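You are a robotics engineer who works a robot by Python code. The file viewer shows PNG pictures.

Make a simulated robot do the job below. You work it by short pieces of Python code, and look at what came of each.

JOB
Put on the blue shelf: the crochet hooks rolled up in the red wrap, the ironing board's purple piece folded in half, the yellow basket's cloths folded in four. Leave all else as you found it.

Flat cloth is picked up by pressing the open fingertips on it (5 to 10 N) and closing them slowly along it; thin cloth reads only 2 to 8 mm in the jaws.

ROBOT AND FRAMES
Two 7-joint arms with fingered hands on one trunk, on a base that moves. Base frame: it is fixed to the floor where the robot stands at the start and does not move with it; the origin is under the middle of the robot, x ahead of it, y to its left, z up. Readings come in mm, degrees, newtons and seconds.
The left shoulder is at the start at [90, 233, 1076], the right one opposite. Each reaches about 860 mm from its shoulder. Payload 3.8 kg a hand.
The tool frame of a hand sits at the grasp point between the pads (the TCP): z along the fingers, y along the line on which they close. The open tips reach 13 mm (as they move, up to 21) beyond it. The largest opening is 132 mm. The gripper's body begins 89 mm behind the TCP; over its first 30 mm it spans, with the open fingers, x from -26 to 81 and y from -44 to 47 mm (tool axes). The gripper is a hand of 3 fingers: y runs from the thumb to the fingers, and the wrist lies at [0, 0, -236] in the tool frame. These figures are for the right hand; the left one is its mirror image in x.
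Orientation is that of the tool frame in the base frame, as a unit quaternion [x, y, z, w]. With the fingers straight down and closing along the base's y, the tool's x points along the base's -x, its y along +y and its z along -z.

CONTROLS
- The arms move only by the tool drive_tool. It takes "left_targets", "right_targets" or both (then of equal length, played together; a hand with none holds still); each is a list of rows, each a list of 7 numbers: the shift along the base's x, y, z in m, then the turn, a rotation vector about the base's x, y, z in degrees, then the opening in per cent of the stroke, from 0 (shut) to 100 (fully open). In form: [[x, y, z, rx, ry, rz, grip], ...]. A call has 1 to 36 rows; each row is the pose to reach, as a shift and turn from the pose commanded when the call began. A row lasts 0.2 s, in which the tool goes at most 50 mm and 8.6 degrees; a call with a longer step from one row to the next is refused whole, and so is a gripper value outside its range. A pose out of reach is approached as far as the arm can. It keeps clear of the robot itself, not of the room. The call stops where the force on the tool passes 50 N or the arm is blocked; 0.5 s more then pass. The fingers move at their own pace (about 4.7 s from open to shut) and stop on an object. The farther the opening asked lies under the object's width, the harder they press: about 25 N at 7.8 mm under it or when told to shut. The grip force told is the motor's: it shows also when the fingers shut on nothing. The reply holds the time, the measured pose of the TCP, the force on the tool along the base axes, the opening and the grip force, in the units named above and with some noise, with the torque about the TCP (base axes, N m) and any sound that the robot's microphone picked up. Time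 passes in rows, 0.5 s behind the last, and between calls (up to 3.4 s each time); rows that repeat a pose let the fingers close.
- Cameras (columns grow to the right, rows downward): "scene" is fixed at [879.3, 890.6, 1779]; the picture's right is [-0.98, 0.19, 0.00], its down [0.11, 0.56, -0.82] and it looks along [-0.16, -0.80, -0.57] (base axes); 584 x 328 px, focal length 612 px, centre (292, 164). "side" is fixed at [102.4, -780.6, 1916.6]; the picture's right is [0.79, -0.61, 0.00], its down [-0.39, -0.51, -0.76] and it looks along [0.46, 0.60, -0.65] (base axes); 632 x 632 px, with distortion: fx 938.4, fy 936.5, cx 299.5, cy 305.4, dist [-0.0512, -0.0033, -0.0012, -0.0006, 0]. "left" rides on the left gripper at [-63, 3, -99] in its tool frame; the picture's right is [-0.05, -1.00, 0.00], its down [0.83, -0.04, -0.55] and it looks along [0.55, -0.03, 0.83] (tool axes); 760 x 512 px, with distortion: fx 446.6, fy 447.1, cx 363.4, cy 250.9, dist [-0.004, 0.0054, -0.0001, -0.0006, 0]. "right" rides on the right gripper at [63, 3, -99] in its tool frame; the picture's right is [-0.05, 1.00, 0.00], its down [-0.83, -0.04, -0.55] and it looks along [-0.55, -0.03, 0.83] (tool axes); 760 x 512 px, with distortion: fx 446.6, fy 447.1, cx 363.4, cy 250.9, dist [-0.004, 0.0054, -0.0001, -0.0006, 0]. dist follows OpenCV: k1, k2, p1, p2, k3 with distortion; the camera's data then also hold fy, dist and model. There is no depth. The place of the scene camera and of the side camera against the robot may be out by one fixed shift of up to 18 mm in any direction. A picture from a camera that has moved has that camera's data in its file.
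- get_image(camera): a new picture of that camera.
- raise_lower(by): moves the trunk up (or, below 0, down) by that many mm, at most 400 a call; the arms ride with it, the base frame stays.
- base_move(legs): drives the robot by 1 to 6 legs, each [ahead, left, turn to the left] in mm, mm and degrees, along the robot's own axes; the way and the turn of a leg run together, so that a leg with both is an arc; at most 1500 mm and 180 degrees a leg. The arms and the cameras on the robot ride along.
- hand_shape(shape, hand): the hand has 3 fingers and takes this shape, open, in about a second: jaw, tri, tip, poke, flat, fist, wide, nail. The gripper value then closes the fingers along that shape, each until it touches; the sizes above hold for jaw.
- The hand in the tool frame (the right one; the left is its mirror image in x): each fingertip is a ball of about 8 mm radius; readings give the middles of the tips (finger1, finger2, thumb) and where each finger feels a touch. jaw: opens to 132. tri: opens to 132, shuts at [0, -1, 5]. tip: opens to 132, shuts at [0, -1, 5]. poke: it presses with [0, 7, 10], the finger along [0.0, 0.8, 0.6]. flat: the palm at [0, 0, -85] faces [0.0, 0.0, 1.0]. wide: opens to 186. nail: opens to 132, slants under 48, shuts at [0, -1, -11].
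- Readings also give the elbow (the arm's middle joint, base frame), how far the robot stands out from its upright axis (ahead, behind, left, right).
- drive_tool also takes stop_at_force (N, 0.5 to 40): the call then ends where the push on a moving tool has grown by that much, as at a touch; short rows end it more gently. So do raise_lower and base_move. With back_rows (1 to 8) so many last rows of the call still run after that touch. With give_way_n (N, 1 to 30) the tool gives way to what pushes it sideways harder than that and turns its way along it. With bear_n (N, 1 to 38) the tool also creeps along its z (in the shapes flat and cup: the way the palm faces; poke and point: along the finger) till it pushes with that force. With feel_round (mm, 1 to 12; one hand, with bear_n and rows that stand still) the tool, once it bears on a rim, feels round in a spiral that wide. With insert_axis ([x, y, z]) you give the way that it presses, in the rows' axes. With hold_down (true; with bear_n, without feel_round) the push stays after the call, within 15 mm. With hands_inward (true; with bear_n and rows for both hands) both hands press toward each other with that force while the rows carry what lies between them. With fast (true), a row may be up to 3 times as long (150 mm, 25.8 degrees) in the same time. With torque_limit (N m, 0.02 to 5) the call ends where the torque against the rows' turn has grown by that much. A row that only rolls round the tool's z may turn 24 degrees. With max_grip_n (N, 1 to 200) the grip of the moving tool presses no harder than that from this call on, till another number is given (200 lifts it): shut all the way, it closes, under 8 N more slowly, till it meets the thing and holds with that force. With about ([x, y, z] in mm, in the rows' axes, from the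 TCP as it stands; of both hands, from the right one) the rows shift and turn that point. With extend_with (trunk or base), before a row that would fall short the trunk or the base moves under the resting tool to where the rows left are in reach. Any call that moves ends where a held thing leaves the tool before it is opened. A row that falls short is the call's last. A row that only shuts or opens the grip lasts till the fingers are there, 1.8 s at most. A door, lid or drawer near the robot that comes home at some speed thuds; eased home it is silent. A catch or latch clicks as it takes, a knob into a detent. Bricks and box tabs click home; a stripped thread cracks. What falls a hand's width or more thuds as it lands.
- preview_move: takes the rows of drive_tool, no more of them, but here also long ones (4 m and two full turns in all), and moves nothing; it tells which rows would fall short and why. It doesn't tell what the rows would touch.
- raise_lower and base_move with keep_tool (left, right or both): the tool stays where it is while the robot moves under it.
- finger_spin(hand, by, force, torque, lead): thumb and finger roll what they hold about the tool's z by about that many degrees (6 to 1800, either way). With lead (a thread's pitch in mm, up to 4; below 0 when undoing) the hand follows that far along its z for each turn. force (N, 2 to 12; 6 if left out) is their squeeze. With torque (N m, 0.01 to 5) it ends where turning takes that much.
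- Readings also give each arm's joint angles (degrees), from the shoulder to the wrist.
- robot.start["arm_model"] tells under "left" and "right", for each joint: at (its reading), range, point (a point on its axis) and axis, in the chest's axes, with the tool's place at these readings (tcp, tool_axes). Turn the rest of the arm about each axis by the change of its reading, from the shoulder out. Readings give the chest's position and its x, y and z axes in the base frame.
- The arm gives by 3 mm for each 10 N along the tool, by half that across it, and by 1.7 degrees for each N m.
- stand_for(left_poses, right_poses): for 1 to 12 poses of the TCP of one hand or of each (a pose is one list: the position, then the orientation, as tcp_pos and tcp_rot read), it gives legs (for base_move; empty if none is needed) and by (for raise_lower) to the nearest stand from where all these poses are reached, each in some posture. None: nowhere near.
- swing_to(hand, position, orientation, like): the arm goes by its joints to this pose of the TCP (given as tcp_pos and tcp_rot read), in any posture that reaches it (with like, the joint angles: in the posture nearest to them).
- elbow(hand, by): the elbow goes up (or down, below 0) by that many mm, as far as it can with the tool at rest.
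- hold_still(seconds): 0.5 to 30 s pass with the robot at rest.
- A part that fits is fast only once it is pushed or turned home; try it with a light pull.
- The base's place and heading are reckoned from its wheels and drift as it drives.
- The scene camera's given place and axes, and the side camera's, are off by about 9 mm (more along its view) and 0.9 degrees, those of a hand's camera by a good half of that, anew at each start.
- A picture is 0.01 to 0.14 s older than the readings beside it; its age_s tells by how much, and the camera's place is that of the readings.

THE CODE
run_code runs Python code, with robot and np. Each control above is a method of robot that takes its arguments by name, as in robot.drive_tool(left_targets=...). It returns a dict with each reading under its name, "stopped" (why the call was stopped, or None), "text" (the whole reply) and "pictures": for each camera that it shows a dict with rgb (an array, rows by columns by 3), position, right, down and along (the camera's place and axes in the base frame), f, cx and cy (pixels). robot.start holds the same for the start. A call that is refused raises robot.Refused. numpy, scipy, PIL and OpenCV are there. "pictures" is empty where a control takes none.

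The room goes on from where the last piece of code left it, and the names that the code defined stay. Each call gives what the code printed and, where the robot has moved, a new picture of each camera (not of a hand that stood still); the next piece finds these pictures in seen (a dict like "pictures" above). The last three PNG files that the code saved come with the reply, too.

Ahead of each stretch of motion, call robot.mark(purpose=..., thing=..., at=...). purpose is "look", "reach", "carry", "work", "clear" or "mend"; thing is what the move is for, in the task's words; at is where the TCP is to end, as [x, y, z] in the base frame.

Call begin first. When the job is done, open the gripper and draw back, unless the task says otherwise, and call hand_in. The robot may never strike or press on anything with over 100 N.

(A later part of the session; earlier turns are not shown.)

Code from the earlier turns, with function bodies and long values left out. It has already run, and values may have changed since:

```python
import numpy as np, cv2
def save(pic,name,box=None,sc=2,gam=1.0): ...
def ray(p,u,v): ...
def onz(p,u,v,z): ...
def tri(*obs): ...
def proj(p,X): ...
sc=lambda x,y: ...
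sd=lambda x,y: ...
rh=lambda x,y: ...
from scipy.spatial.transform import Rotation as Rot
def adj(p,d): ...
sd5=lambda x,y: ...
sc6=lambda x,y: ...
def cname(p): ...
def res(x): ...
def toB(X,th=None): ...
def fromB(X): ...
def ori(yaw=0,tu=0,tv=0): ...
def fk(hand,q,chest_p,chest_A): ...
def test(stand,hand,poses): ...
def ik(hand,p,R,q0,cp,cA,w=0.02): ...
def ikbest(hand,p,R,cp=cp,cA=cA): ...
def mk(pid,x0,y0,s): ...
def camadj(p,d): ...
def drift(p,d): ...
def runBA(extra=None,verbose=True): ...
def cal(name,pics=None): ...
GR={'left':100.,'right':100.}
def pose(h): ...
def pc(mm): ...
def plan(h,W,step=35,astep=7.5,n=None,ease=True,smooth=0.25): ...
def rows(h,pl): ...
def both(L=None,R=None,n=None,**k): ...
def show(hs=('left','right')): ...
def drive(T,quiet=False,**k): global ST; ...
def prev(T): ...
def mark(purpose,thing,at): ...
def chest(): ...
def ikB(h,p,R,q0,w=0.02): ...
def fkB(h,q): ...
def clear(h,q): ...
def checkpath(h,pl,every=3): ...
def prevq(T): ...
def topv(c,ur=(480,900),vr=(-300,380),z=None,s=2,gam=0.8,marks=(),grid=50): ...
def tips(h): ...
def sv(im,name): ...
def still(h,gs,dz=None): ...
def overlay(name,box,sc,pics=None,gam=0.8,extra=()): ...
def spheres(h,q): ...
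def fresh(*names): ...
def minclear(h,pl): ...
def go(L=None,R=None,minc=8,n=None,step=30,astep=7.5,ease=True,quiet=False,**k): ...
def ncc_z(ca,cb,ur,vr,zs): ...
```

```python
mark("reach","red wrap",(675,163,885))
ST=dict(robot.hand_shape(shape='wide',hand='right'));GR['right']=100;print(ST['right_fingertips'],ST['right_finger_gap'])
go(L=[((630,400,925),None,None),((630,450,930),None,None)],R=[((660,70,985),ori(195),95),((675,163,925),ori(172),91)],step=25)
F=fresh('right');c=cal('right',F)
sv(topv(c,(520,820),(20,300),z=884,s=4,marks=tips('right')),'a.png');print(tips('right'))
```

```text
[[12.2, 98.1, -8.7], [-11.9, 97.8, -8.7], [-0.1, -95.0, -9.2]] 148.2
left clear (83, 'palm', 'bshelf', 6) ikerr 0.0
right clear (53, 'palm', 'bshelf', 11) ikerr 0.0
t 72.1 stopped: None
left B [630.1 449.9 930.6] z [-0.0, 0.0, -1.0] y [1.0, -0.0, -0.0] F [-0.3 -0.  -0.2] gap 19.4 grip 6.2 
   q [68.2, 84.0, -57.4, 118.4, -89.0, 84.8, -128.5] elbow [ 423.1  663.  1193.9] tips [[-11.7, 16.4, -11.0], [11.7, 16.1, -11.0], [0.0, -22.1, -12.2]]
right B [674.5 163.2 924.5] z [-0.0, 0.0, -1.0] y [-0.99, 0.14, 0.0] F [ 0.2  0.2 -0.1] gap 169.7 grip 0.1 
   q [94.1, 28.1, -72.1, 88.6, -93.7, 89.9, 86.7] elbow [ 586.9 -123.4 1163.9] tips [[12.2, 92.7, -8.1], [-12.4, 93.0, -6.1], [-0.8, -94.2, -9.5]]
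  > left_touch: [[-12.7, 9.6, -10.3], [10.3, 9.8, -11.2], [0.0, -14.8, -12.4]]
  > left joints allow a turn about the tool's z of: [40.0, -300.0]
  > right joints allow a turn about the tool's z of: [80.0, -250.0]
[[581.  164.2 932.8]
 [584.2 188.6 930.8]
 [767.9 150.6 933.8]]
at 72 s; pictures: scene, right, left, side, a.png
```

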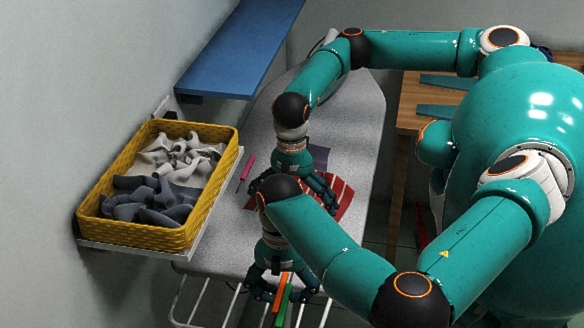

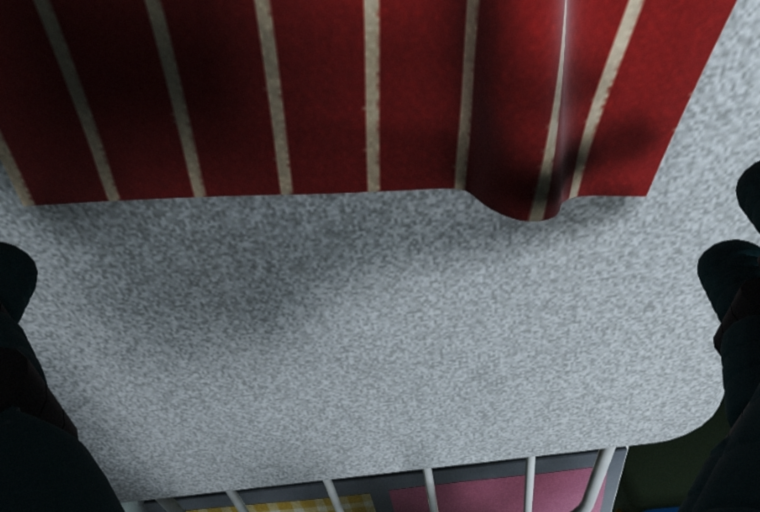

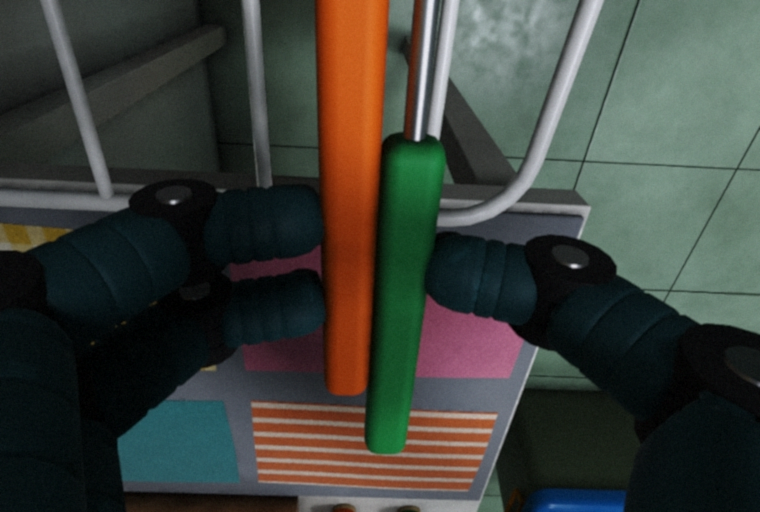

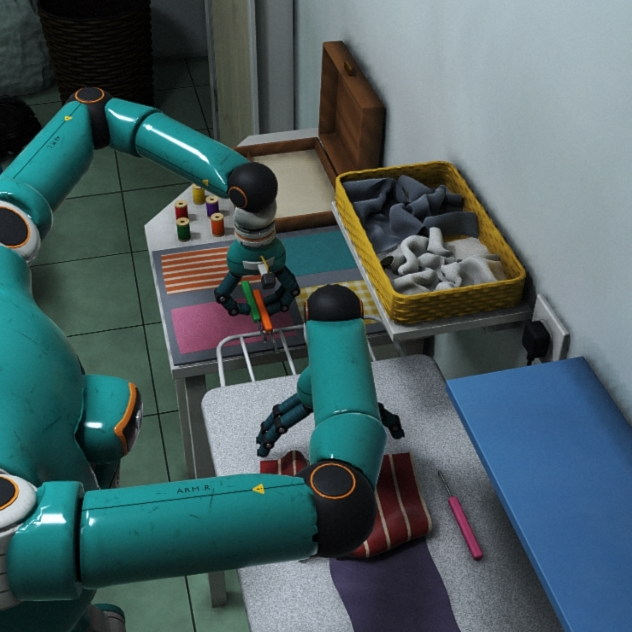

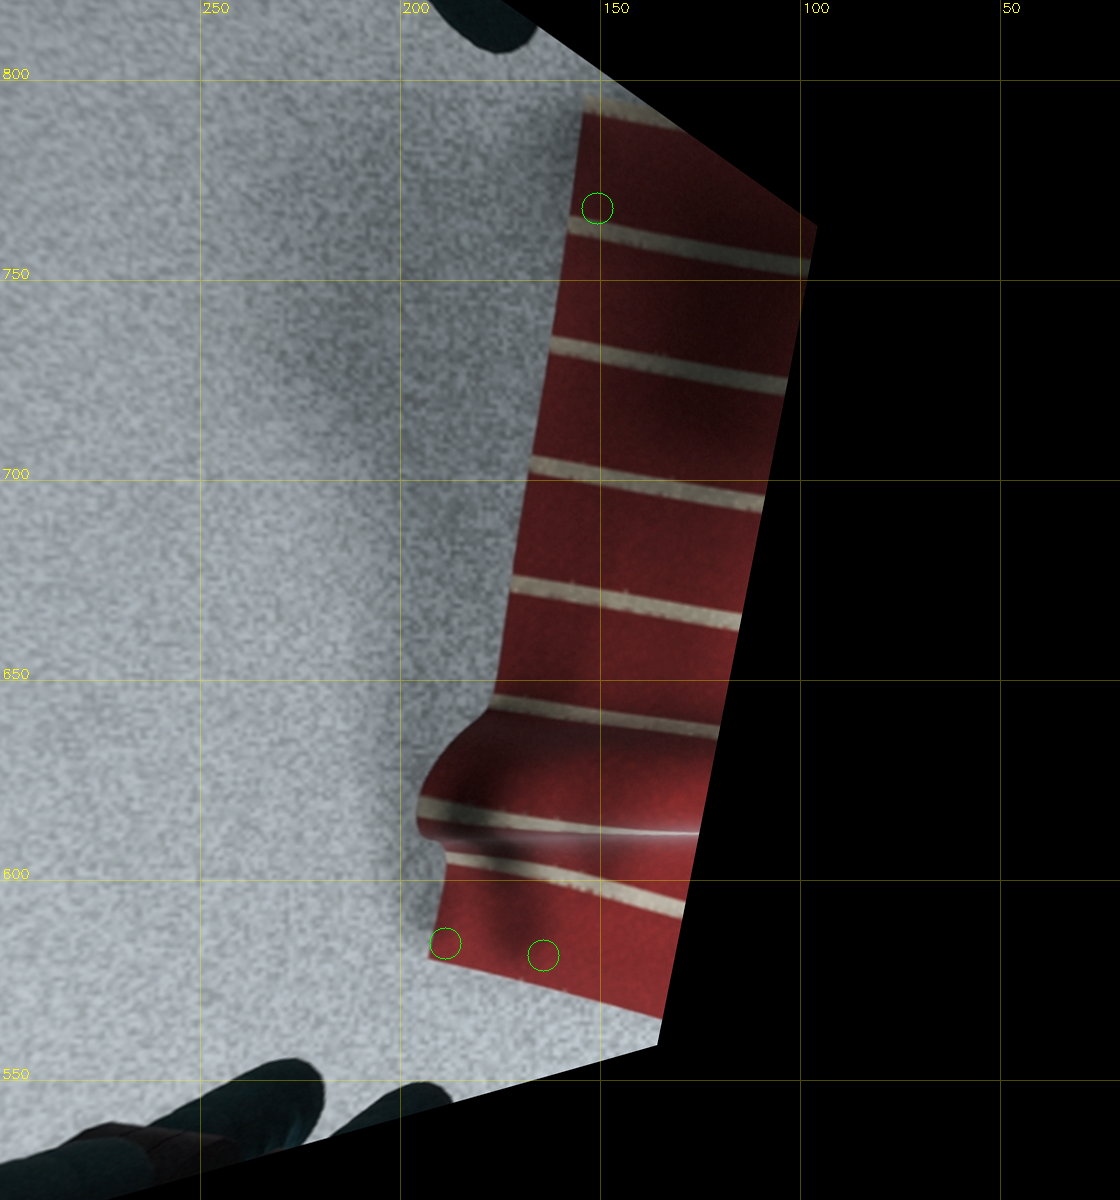

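```python
go(R=[((683,154,895),ori(172,-0.6),None,12),((683,154,876),None,None,4)],ease=False,stop_at_force=4)
mark("work","red wrap",(634,272,882))
z=pose('right')[0][2]
go(R=[((683,154,z),None,None),((672,185,z),ori(174,-0.6),97),((650,235,z),ori(180,-0.6),100),((634,272,z),ori(184,-0.6),100)],step=8,bear_n=5)
```

```text
right clear (53, 'hand', 'bshelf', 4) ikerr 0.0
t 77.1 stopped: stopped in row 8 (right hand): the force on the tool changed by as much as was asked; the commanded pose now lies on the row's line, as far along as the tool got
right B [683.4 153.4 883.7] z [-0.0, -0.01, -1.0] y [-0.99, 0.14, 0.0] F [-0.3  0.1  1.5] gap 169.3 grip 0.0 
   q [90.7, 27.6, -74.5, 86.3, -96.7, 86.8, 84.1] elbow [ 585.4 -126.6 1141.8] tips [[12.2, 92.7, -8.1], [-12.4, 93.0, -6.1], [0.7, -95.2, -9.1]]
  > left_touch: [[-12.6, 9.7, -11.4], [11.2, 10.5, -11.2], [-0.4, -14.7, -12.5]]
  > right joints allow a turn about the tool's z of: [90.0, -250.0]
  > stopped in row 8 (right hand): the force on the tool changed by as much as was asked; the commanded pose now lies on the row's line, as far along as the tool got
right clear (51, 'hand', 'bshelf', 3) ikerr 0.0
t 81.6 stopped: None
right B [634.6 272.3 876.7] z [-0.01, 0.0, -1.0] y [-1.0, -0.07, 0.01] F [ 0.5 -1.9  3.8] gap 185.6 grip 0.2 
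   q [95.0, 9.2, -75.8, 75.1, -97.3, 85.9, 80.1] elbow [ 575.8  -20.3 1137.1] tips [[12.2, 103.6, -13.0], [-12.1, 101.3, -12.4], [0.1, -102.2, -15.6]]
  > left_touch: [[-12.3, 9.6, -11.2], [10.8, 9.8, -11.3], [-0.1, -15.2, -11.9]]
  > right joints allow a turn about the tool's z of: [90.0, -250.0]
at 82 s; pictures: scene, right, side
```

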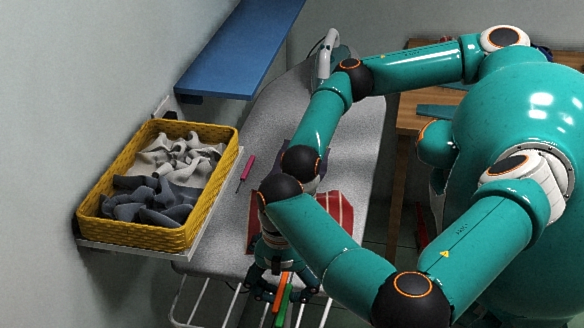

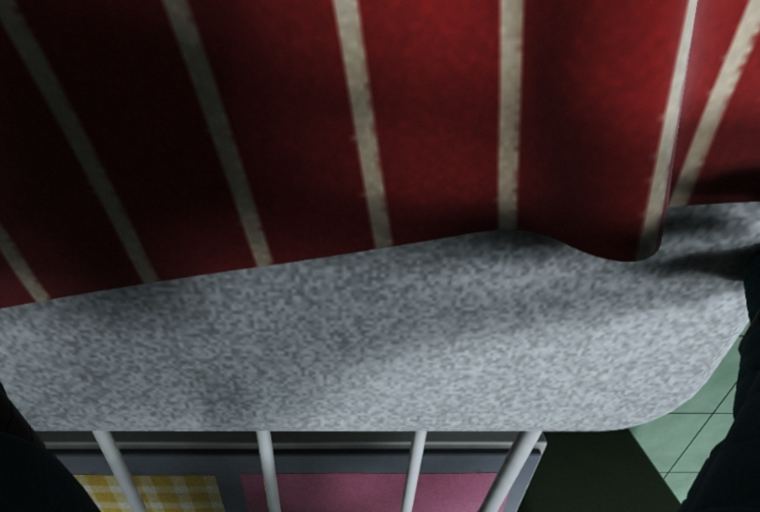

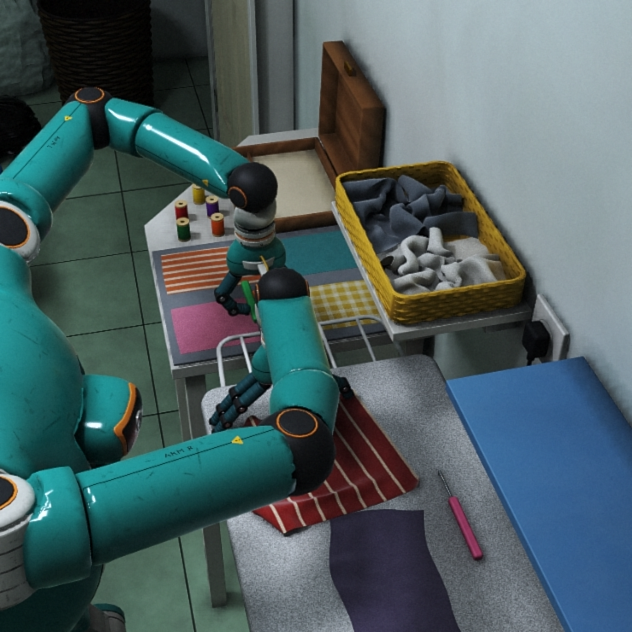

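```python
sv(np.hstack([topv(cal('side'),(480,830),(0,350),s=2.2,marks=tips('right')),topv(cal('scene'),(480,830),(0,350),s=2.2,marks=tips('right'))]),'a.png')
sv(topv(cal('right'),(480,830),(150,360),s=3,marks=tips('right'),gam=0.6),'b.png')
save(seen['side'],'c.png',(200,370,440,560),6,0.8)
```

```text
at 82 s; pictures: a.png, b.png, c.png
```

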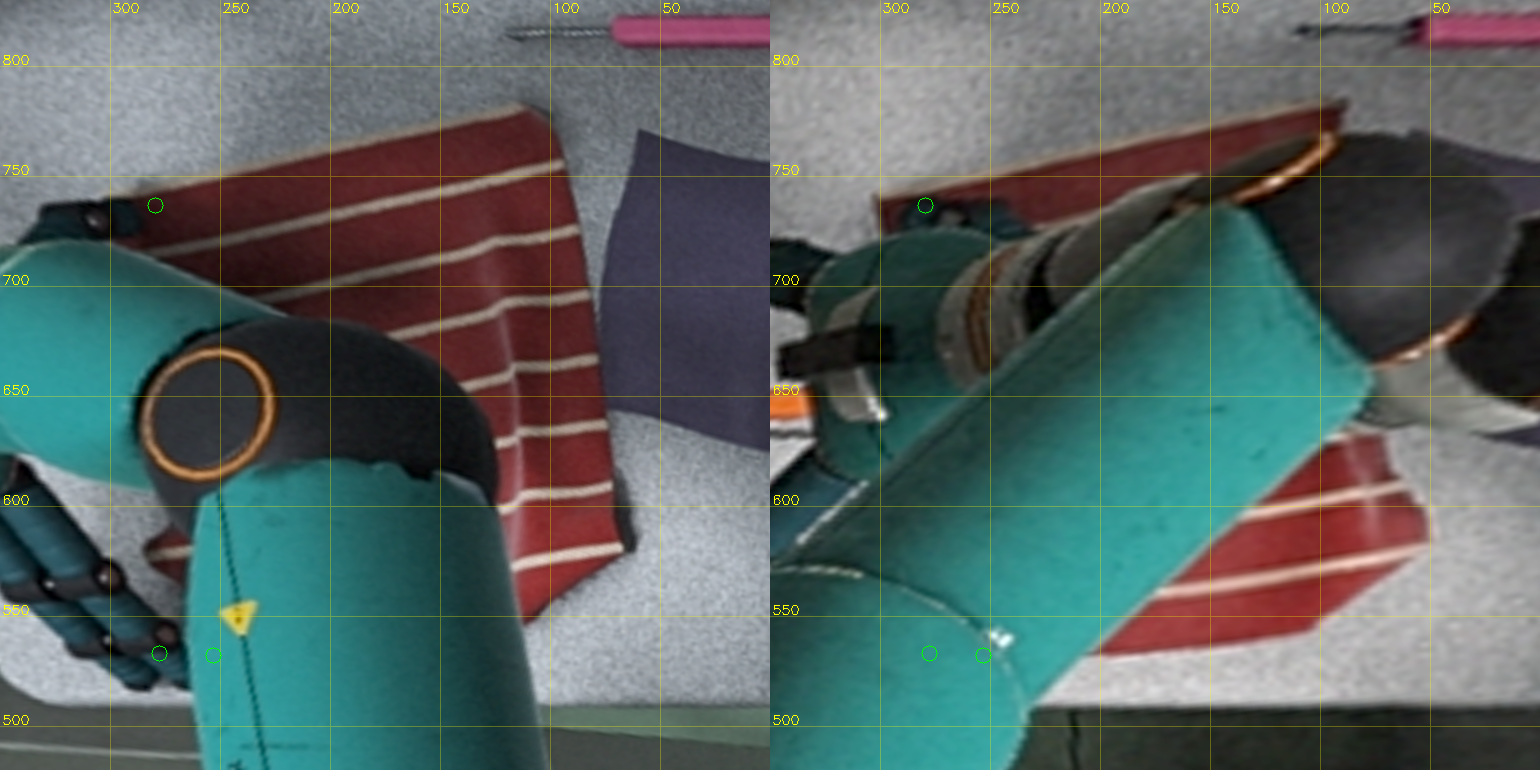

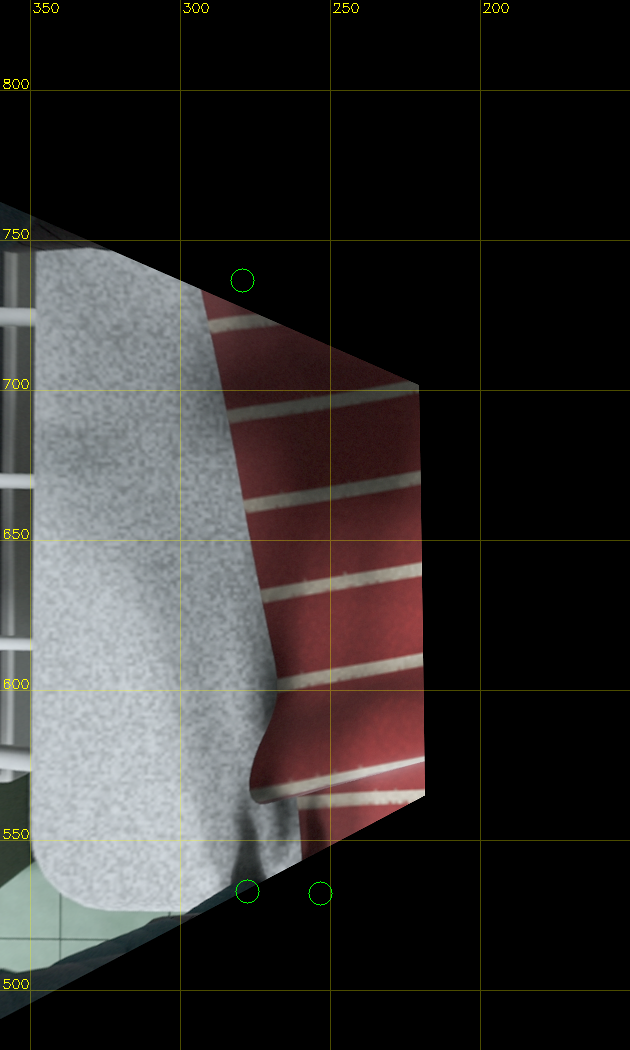

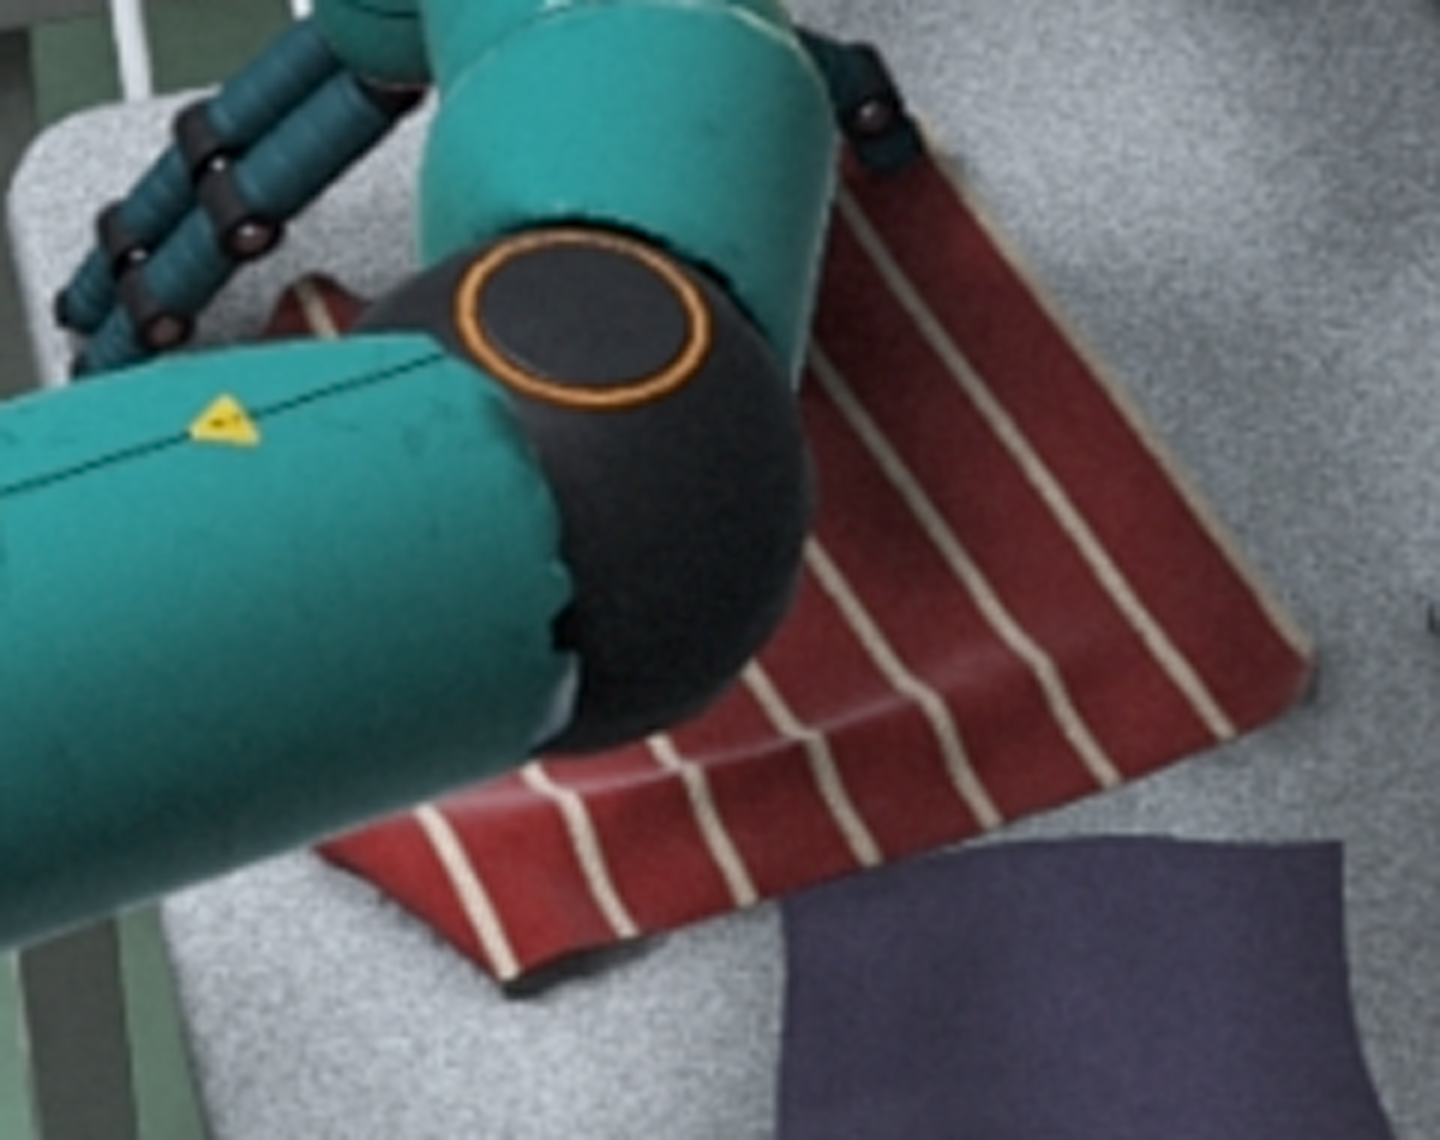

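```python
mark("clear","red wrap",(650,0,1000))
go(R=[((636,268,915),None,None,14),((640,150,975),ori(215),None),((640,30,1000),ori(255),None)],step=32)
ST=dict(robot.hand_shape(shape='jaw',hand='right'));GR['right']=100
mark("carry","green and orange crochet hooks",(677,197,882))
def oriP(beta,yaw=0): return Rot.from_euler('z',yaw,degrees=True)*ori(24,0,beta)
go(L=[((655,300,945),ori(6),None),((677,200,925),ori(11),None)],R=[((650,-10,990),ori(310),pc(90)),((690,-30,965),ori(355,0,25),pc(45))],step=20)
F=fresh('left','side','scene');c=cal('left',F)
sv(topv(c,(540,820),(100,330),z=880,s=4,marks=tips('left'),gam=0.7),'a.png')
sv(np.hstack([topv(cal('side',F),(480,830),(0,350),s=2.2),topv(cal('scene',F),(480,830),(0,350),s=2.2)]),'b.png')
```

```text
right clear (54, 'cam', 'blue', 13) ikerr 0.0
t 85.3 stopped: None
right B [639.4  29.3 998.8] z [-0.0, -0.01, -1.0] y [-0.26, -0.97, 0.01] F [-0.2  0.   0. ] gap 185.5 grip 0.1 
   q [92.1, 52.8, -63.5, 111.4, -85.0, 96.3, 2.6] elbow [ 548.5 -251.8 1200.7] tips [[12.2, 103.6, -13.0], [-12.1, 101.3, -12.4], [0.1, -102.2, -15.6]]
  > left_touch: [[-12.0, 10.3, -11.0], [11.2, 10.0, -11.1], [-0.3, -15.3, -13.0]]
  > right joints allow a turn about the tool's z of: [170.0, -170.0]
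left clear (40, 'palm', 'bshelf', 14) ikerr 0.0
right clear (50, 'cam', 'blue', 3) ikerr 0.0
t 90.7 stopped: None
left B [676.9 200.4 925.5] z [0.0, 0.0, -1.0] y [0.98, 0.19, 0.0] F [-0.4  0.2 -0.3] gap 19.4 grip 6.1 
   q [85.0, 41.4, -64.5, 100.2, -96.8, 94.5, -93.5] elbow [ 575.9  479.9 1142.1] tips [[-11.7, 16.4, -11.0], [11.7, 16.1, -11.0], [0.0, -22.1, -12.2]]
right B [690.1 -30.1 965. ] z [0.0, 0.43, -0.9] y [1.0, -0.08, -0.03] F [-0.3  0.3  0. ] gap 42.3 grip 0.1 
   q [70.0, 66.5, -49.7, 104.2, -78.5, 77.3, -125.5] elbow [ 477.4 -338.7 1146.1] tips [[12.8, 28.1, 4.1], [-12.3, 29.0, 4.1], [0.4, -25.7, 1.9]]
  > left_touch: [[-12.3, 9.5, -10.6], [11.2, 10.5, -11.3], [0.0, -14.9, -11.7]]
  > left joints allow a turn about the tool's z of: [80.0, -270.0]
  > right joints allow a turn about the tool's z of: [300.0, -40.0]
at 91 s; pictures: scene, right, left, side, a.png, b.png
```

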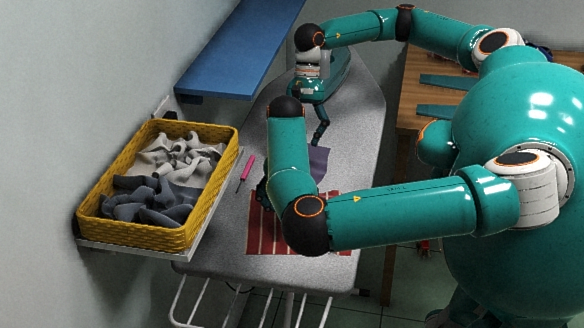

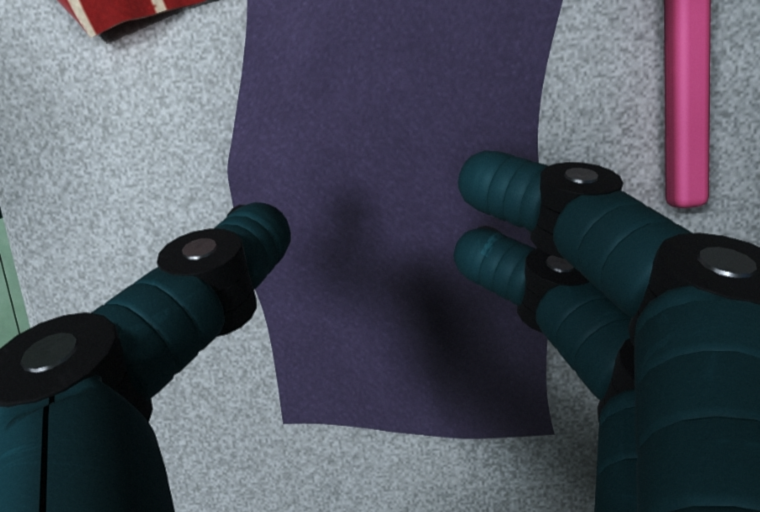

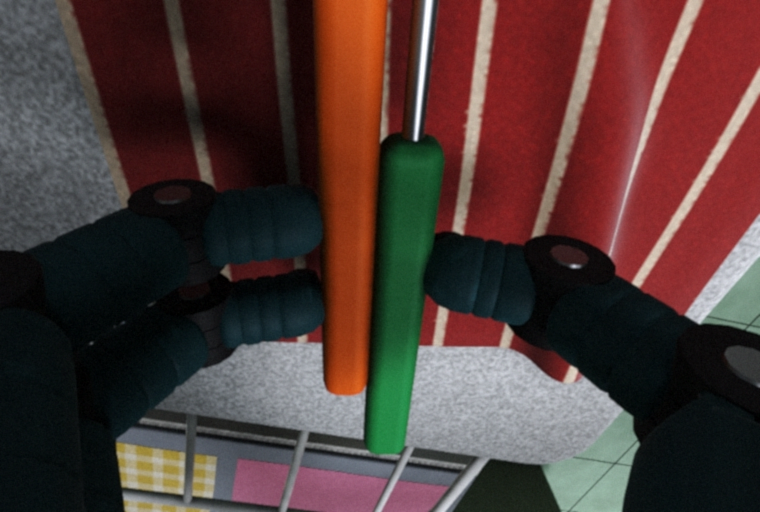

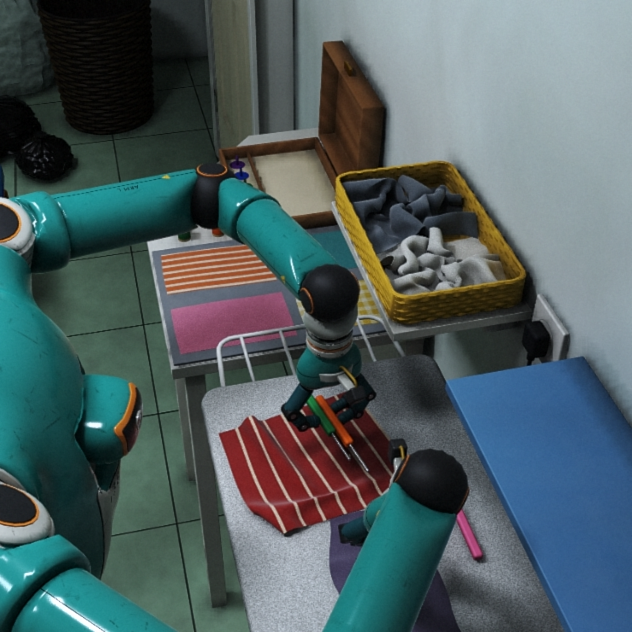

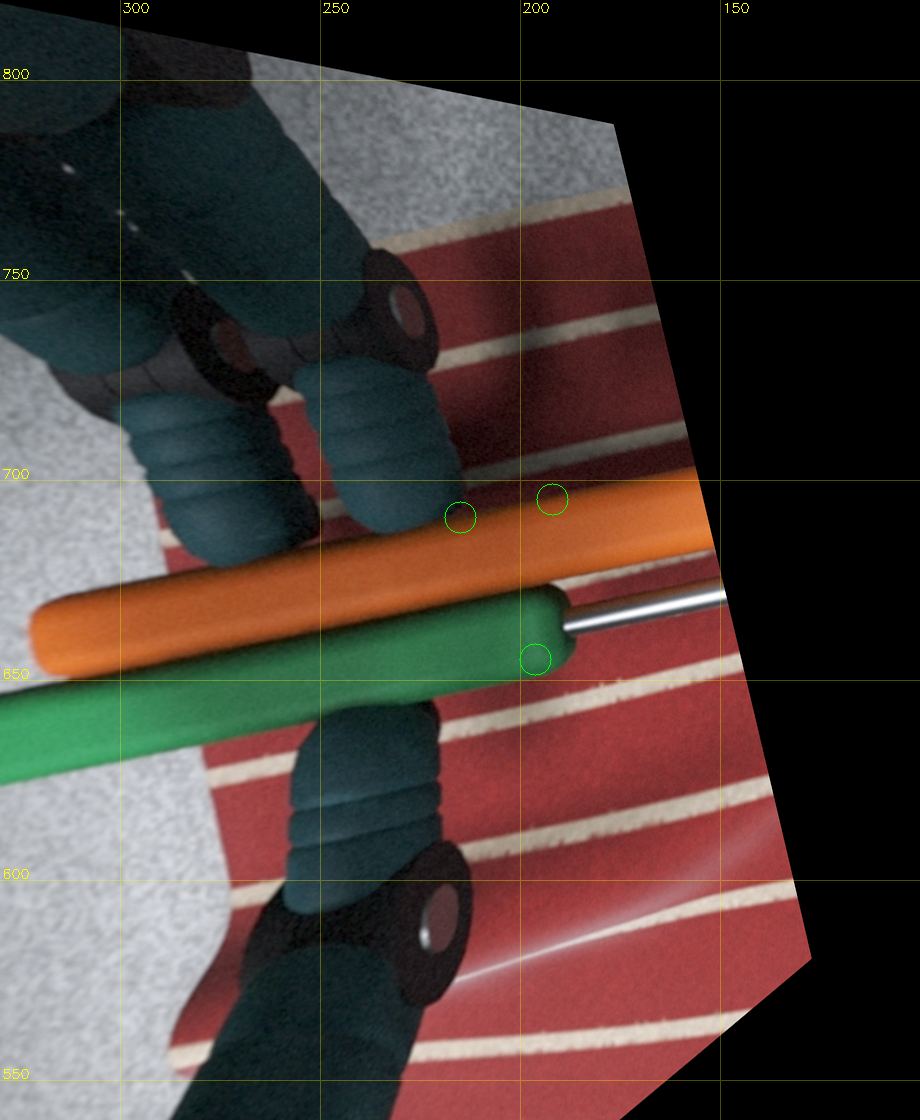

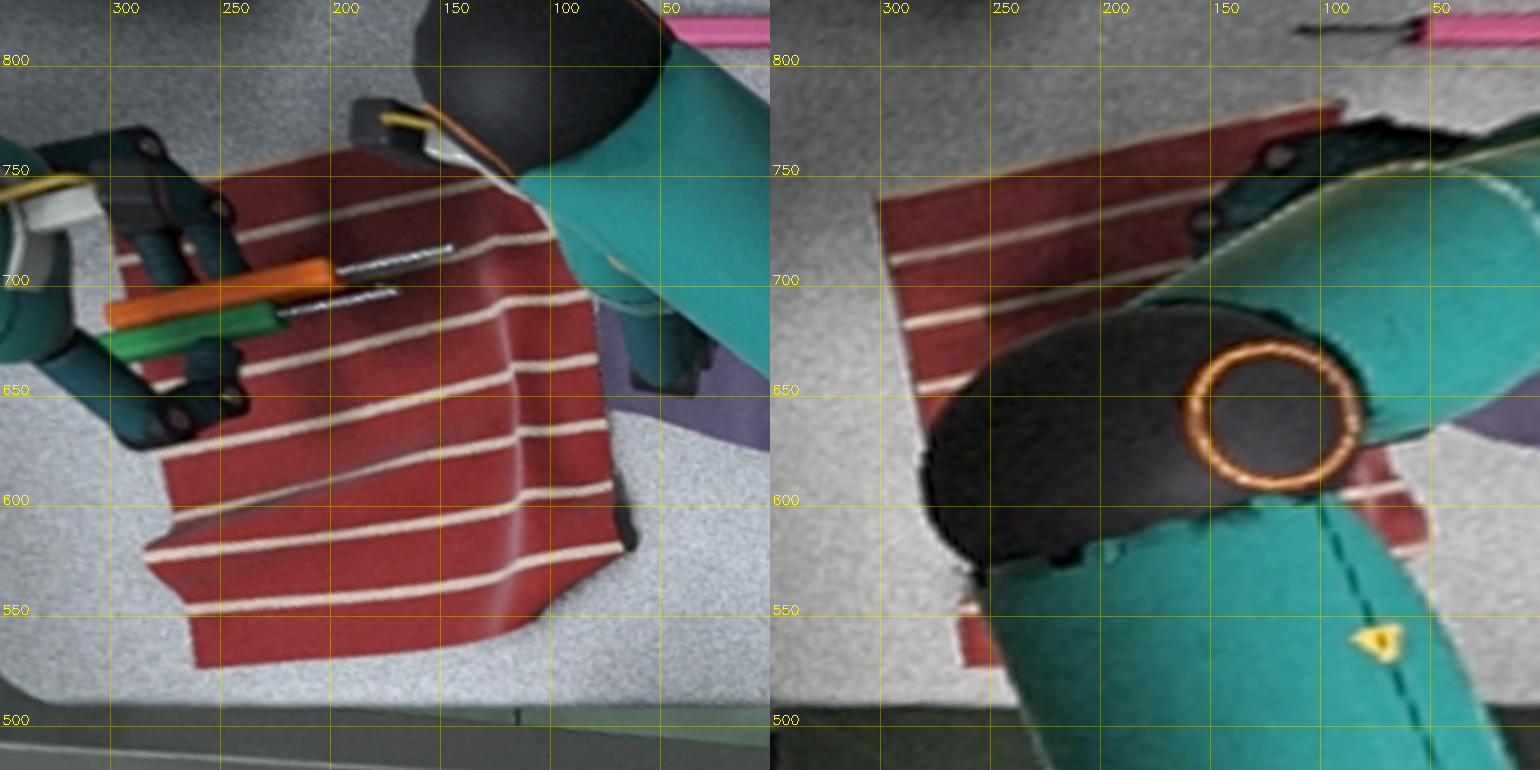

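```python
mark("carry","green and orange crochet hooks",(679,200,877))
go(L=[((679,200,888),ori(11.5),None,12),((679,200,872),None,None,3)],ease=False,stop_at_force=1.5)
z=pose('left')[0][2]
mark("clear","green and orange crochet hooks",(620,370,990))
drive(still('left',[pc(24),pc(30),pc(36),pc(38)],[0.7,1.2,1.5,2]),quiet=True)
go(L=[((679,203,925),None,None,12),((620,370,990),None,None)],step=30)
```

```text
left clear (46, 'palm', 'bshelf', 0) ikerr 0.0
t 94.6 stopped: stopped in row 9 (left hand): the force on the tool changed by as much as was asked; the commanded pose now lies on the row's line, as far along as the tool got
left B [679.2 199.3 873.2] z [0.0, 0.0, -1.0] y [0.98, 0.2, 0.0] F [-0.2  0.4  1.1] gap 19.4 grip 5.9 
   q [81.0, 39.6, -67.8, 98.1, -101.7, 90.1, -93.8] elbow [ 571.1  477.9 1115.1] tips [[-11.7, 16.4, -11.0], [11.7, 16.1, -11.0], [0.0, -22.1, -12.2]]
  > left_touch: [[-11.6, 9.8, -11.2], [11.1, 10.6, -11.0], [0.3, -15.5, -12.3]]
  > left joints allow a turn about the tool's z of: [80.0, -270.0]
  > stopped in row 9 (left hand): the force on the tool changed by as much as was asked; the commanded pose now lies on the row's line, as far along as the tool got
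left clear (39, 'palm', 'bshelf', 4) ikerr 0.0
t 99.4 stopped: None
left B [620.1 370.  990.5] z [0.0, 0.0, -1.0] y [0.98, 0.2, 0.0] F [-0.3  0.3 -0.1] gap 36.8 grip 0.0 
   q [77.6, 74.2, -53.1, 121.9, -84.3, 95.8, -101.9] elbow [ 474.4  628.5 1193.9] tips [[-12.0, 27.0, -11.1], [11.6, 27.3, -9.9], [-0.1, -28.4, -12.2]]
  > left joints allow a turn about the tool's z of: [70.0, -270.0]
at 99 s; pictures: scene, left, side
```

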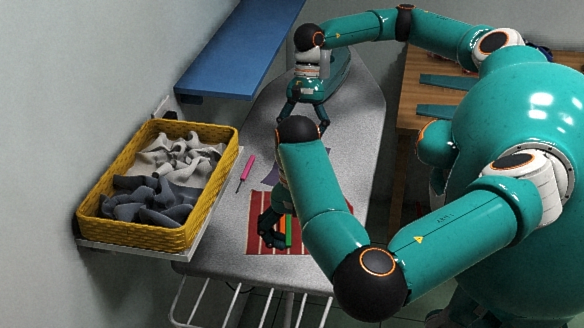

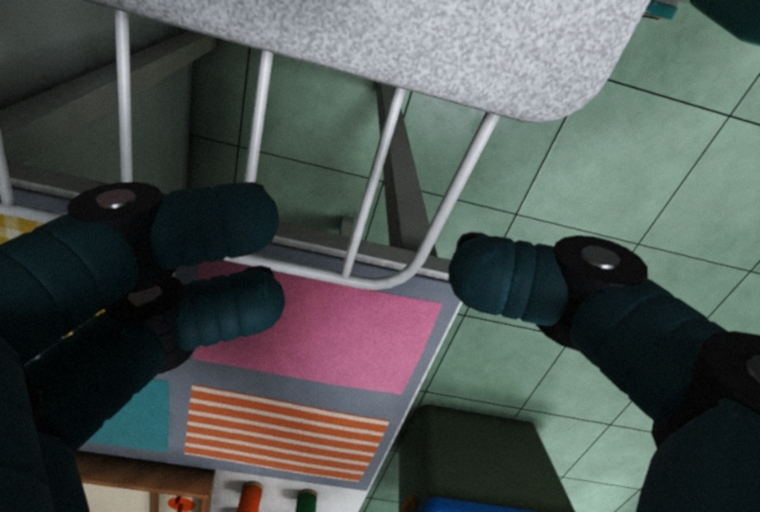

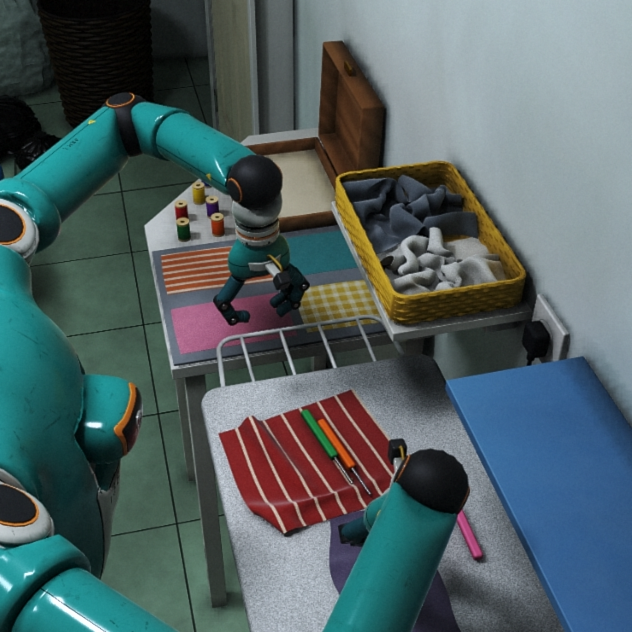

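```python
Fr=fresh('right');c=cal('right',Fr)
print(toB(onz(c,687,205,893)),toB(onz(c,687,5,893)))
RP=oriP(56)
M=RP.as_matrix();print(M.round(2).tolist())
for nm,t in[('f1',(12,21,4)),('f2',(-12,21,4)),('th',(0,-22,2.5)),('f2c',(-12,13,4)),('thc',(0,-14.5,2)),('kn_th',(0,-45,-22)),('kn_th2',(0,-62,-48)),('kn_f2',(-12,45,-20)),('back',(-42,0,-105)),('palm',(-26,-44,-95))]: print(nm,RP.apply(t))
pin=RP.apply((-6,-0.7,3))
W=[((730,-5,935),oriP(50,-8),pc(32)),(np.array((815,25,914))-pin,RP,pc(30))]
checkpath('right',plan('right',W,step=20),every=2)
print(prevq(both(R=W,step=20)))
```

```text
[816.7 -41.9 893. ] [817.7  33.9 893. ]
[[-0.41, 0.91, 0.0], [0.51, 0.23, 0.83], [0.76, 0.34, -0.56]]
f1 [14.3 14.2 13.9]
f2 [24.1  2.  -4.2]
th [-20.1  -2.9  -8.8]
f2c [16.8  0.1 -6.9]
thc [-13.2  -1.6  -6. ]
kn_th [-41.1 -28.5  -2.9]
kn_th2 [-56.6 -53.9   5.9]
kn_f2 [ 46.  -12.5  17.3]
back [  17.1 -108.5   26.9]
palm [ -29.6 -102.    18.6]
0 [692.6 -27.9 961.7] [  68.   67.  -49.  104.  -78.   75. -129.] 0.0 (51, 'palm', 'blue')
2 [706.5 -18.5 949.2] [  61.   66.  -45.  103.  -76.   67. -144.] 0.0 (52, 'fore', 'blue')
4 [725.1  -7.7 937.5] [  54.   62.  -40.   97.  -72.   61. -163.] 0.0 (40, 'fore', 'blue')
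6 [752.7   4.3 929.7] [  47.   39.  -14.   86.  -89.   83. -170.] 0.5 (13, 'fore', 'blue')
8 [787.9  17.1 923.6] [  52.   36.  -15.   80.  -90.   83. -170.] 29.6 (-7, 'fore', 'blue')
10 [813.2  25.7 920.5] [  55.   35.  -17.   76.  -90.   82. -170.] 50.2 (-15, 'fore', 'blue')
({'right_targets': 11}, 'right hand would fall short: row 8, 9, 10, 11 (row 8: joint 7 at its end (1 is at the shoulder); short by 9.0 mm and 1.0 degrees; another posture of the arm reaches the last pose; with extend_with the robot looks for a place from which the rows are in reach)')
at 99 s; pictures: scene, side
```

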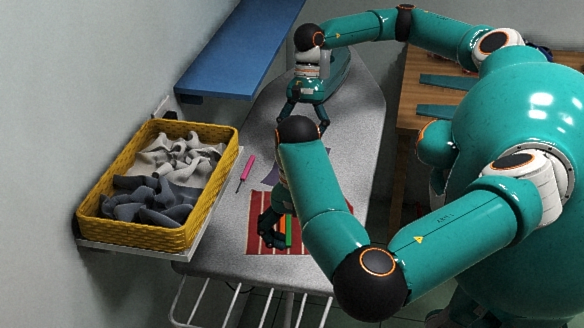

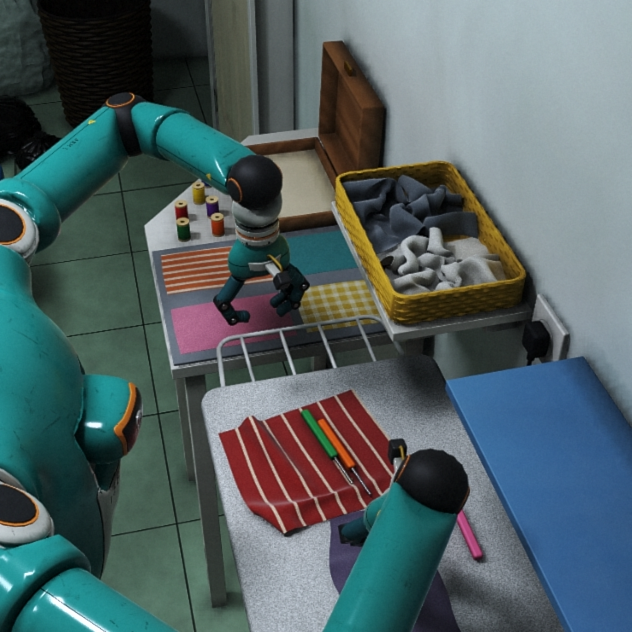

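```python
def oriG(beta,gam,alpha,fam):
    base=ori(24) if fam==0 else ori(180+24)
    return Rot.from_euler('z',gam,degrees=True)*Rot.from_euler('y',-alpha,degrees=True)*Rot.from_euler('x',beta,degrees=True)*base
out=[]
for fam in(0,1):
  for beta in(25,35,45,55):
    for gam in(0,-12,-24):
      for alpha in(0,6,12):
        R_=oriG(beta,gam,alpha,fam);pin=R_.apply((-6 if fam==0 else 6,-0.7,3))
        p=np.array((817,25,893))-pin
        low=min((p+R_.apply(t))[2]-rr-884 for t,rr in[((68,0,-106),18),((0,-45,-22),11),((0,-62,-48),12),((12,45,-20),11),((-12,45,-20),11),((-42,0,-105),0)])
        if low<2: continue
        best=None
        for q0 in([60,50,-40,85,-80,70,-150 if fam==0 else 60],[50,30,-10,80,-95,80,-160 if fam==0 else 40]):
            q,e=ikB('right',p+[0,0,15],R_,q0)
            if e<1:
                c_=clear('right',q)
                if best is None or c_[0]>best[0][0]: best=(c_,q.round())
        if best and best[0][0]>8: print(fam,beta,gam,alpha,round(low),best)
```

```text
0 35 -24 12 2 ((15, 'hand', 'blue'), array([  63.,   49.,  -45.,   93., -110.,   63., -136.]))
0 45 -24 6 2 ((14, 'fore', 'blue'), array([  58.,   50.,  -40.,   90.,  -97.,   56., -146.]))
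0 55 -24 0 2 ((29, 'fore', 'blue'), array([  53.,   48.,  -35.,   85.,  -85.,   52., -157.]))
at 99 s; pictures: none, as the robot has not moved
```

```python
def intool(h,c,u,v,x):
    o,r=ray(c,u,v);p,R=pose(h);o=R.inv().apply(toB(o)-p);r=R.inv().apply(toB(r));return o+r*(x-o[0])/r[0]
c=cal('right',Fr)
for nm,u,v,x in[('th dist',198,248,10),('th mid',47,352,11),('f1 dist',580,175,22),('f1 mid',726,262,23),('th tip',262,232,0),('f1 tip',488,180,12.8),('f2 tip',481,255,-12.3)]: print(nm,intool('right',c,u,v,x))
print(ST['right_fingertips'])
save(c,'a.png',(0,120,760,420),2,0.6)
```

```text
th dist [ 10.  -36.  -17.8]
th mid [ 11.  -51.1 -48.1]
f1 dist [ 22.   44.3 -16.3]
f1 mid [ 23.   51.3 -48.4]
th tip [  0.  -27.9   4.3]
f1 tip [12.8 31.3  2.6]
f2 tip [-12.3  32.7   6.1]
[[12.3, 30.4, 4.5], [-12.5, 29.9, 5.2], [0.4, -31.3, 3.6]]
at 99 s; pictures: a.png
```

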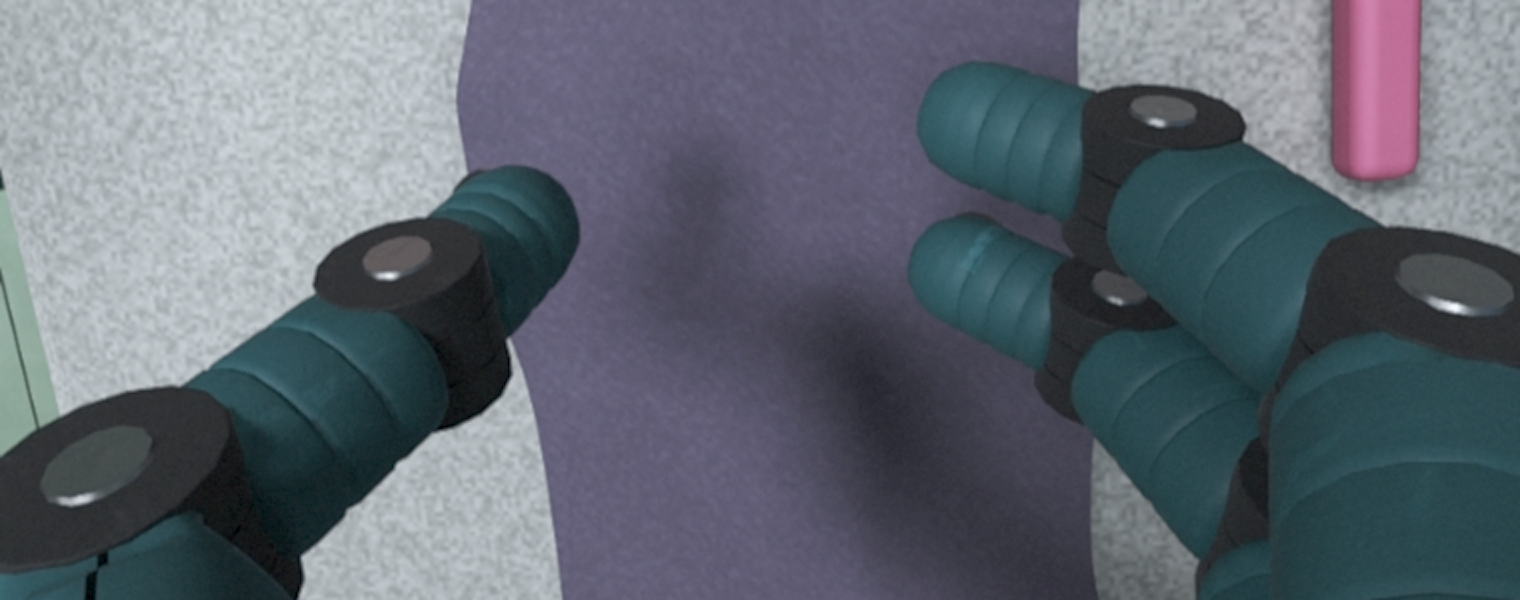

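```python
KN=[((68,0,-106),18),((0,-31,-18),11),((0,-47,-48),12),((12,36,-17),11),((-12,36,-17),11),((-12,45,-48),12),((-42,0,-105),0)]
for beta in(35,45,55,62):
    for gam in(0,-8,-16,-24):
      for alpha in(0,5,10):
        R_=oriG(beta,gam,alpha,0);pin=R_.apply((-6,-0.7,3))
        p=np.array((817,25,893))-pin
        low=min((p+R_.apply(t))[2]-rr-884 for t,rr in KN)
        q,e=ikB('right',p+[0,0,15],R_,[60,50,-40,85,-80,70,-150])
        c_=clear('right',q)
        if e<1 and c_[0]>5 and low>0: print(beta,gam,alpha,round(low),c_,q.round(),fkB('right',q)[2][3])
```

```text
35 -24 10 6 (10, 'fore', 'blue') [  64.   49.  -45.   92. -107.   63. -137.] [ 508.1 -278.6 1067.2]
45 -16 10 3 (7, 'fore', 'blue') [  59.   49.  -40.   87.  -92.   57. -159.] [ 492.1 -288.6 1050.4]
45 -24 5 5 (11, 'fore', 'blue') [  58.   49.  -40.   89.  -96.   56. -146.] [ 490.9 -290.1 1050.4]
45 -24 10 3 (24, 'fore', 'blue') [  57.   50.  -40.   93. -102.   54. -144.] [ 485.  -294.2 1046.1]
55 -16 0 4 (17, 'fore', 'blue') [  55.   45.  -34.   77.  -78.   60. -169.] [ 488.  -277.3 1028.3]
55 -16 5 2 (22, 'fore', 'blue') [  54.   46.  -33.   81.  -81.   57. -170.] [ 480.7 -283.6 1024.9]
55 -24 0 4 (29, 'fore', 'blue') [  53.   48.  -35.   85.  -85.   52. -157.] [ 474.5 -291.8 1026.2]
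55 -24 5 2 (37, 'fore', 'blue') [  52.   49.  -35.   89.  -89.   49. -156.] [ 469.  -296.8 1024.8]
62 -24 0 2 (46, 'fore', 'iron') [  48.   46.  -30.   84.  -80.   50. -165.] [ 459.6 -289.7 1004. ]
at 99 s; pictures: none, as the robot has not moved
```

```python
RP=oriG(57,-19,-2,0);pin=RP.apply((-6,-0.7,3));print(pin)
pg=np.array((817,22,893))-pin
mark("reach","pink crochet hook",pg)
W=[((730,-8,938),oriG(50,-20,0,0),pc(32)),(pg+[-45,-5,24],RP,pc(30))]
print(prevq(both(R=W+[(pg+[0,0,20],RP,None),(pg,RP,None)],step=20)))
go(R=W,step=20)
print(clear('right',ST['right_joint angles']),minclear('right',plan('right',[(pg+[0,0,18],RP,None)],step=10)))
Fr=fresh('right');c=cal('right',Fr)
sv(topv(c,(720,880),(-60,120),z=893,s=5,marks=tips('right'),gam=0.7),'a.png')
```

```text
[ 1.3 -1.1 -6.5]
({'right_targets': 12}, 'every row is in reach')
right clear (40, 'fore', 'iron', 8) ikerr 0.0
t 101.6 stopped: None
right B [771.1  18.5 922.9] z [0.26, 0.8, -0.54] y [0.95, -0.09, 0.31] F [-0.3  0.1 -0.3] gap 30.7 grip 0.1 
   q [51.0, 55.7, -38.9, 92.0, -73.0, 49.7, -162.1] elbow [ 454.  -324.9 1046. ] tips [[11.9, 23.3, 6.1], [-11.4, 23.5, 5.5], [0.3, -23.9, 4.1]]
  > right joints allow a turn about the tool's z of: [360.0, -10.0]
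(39, 'fore', 'iron') ((23, 'fore', 'blue', 6), 0.0)
at 102 s; pictures: scene, right, side, a.png
```

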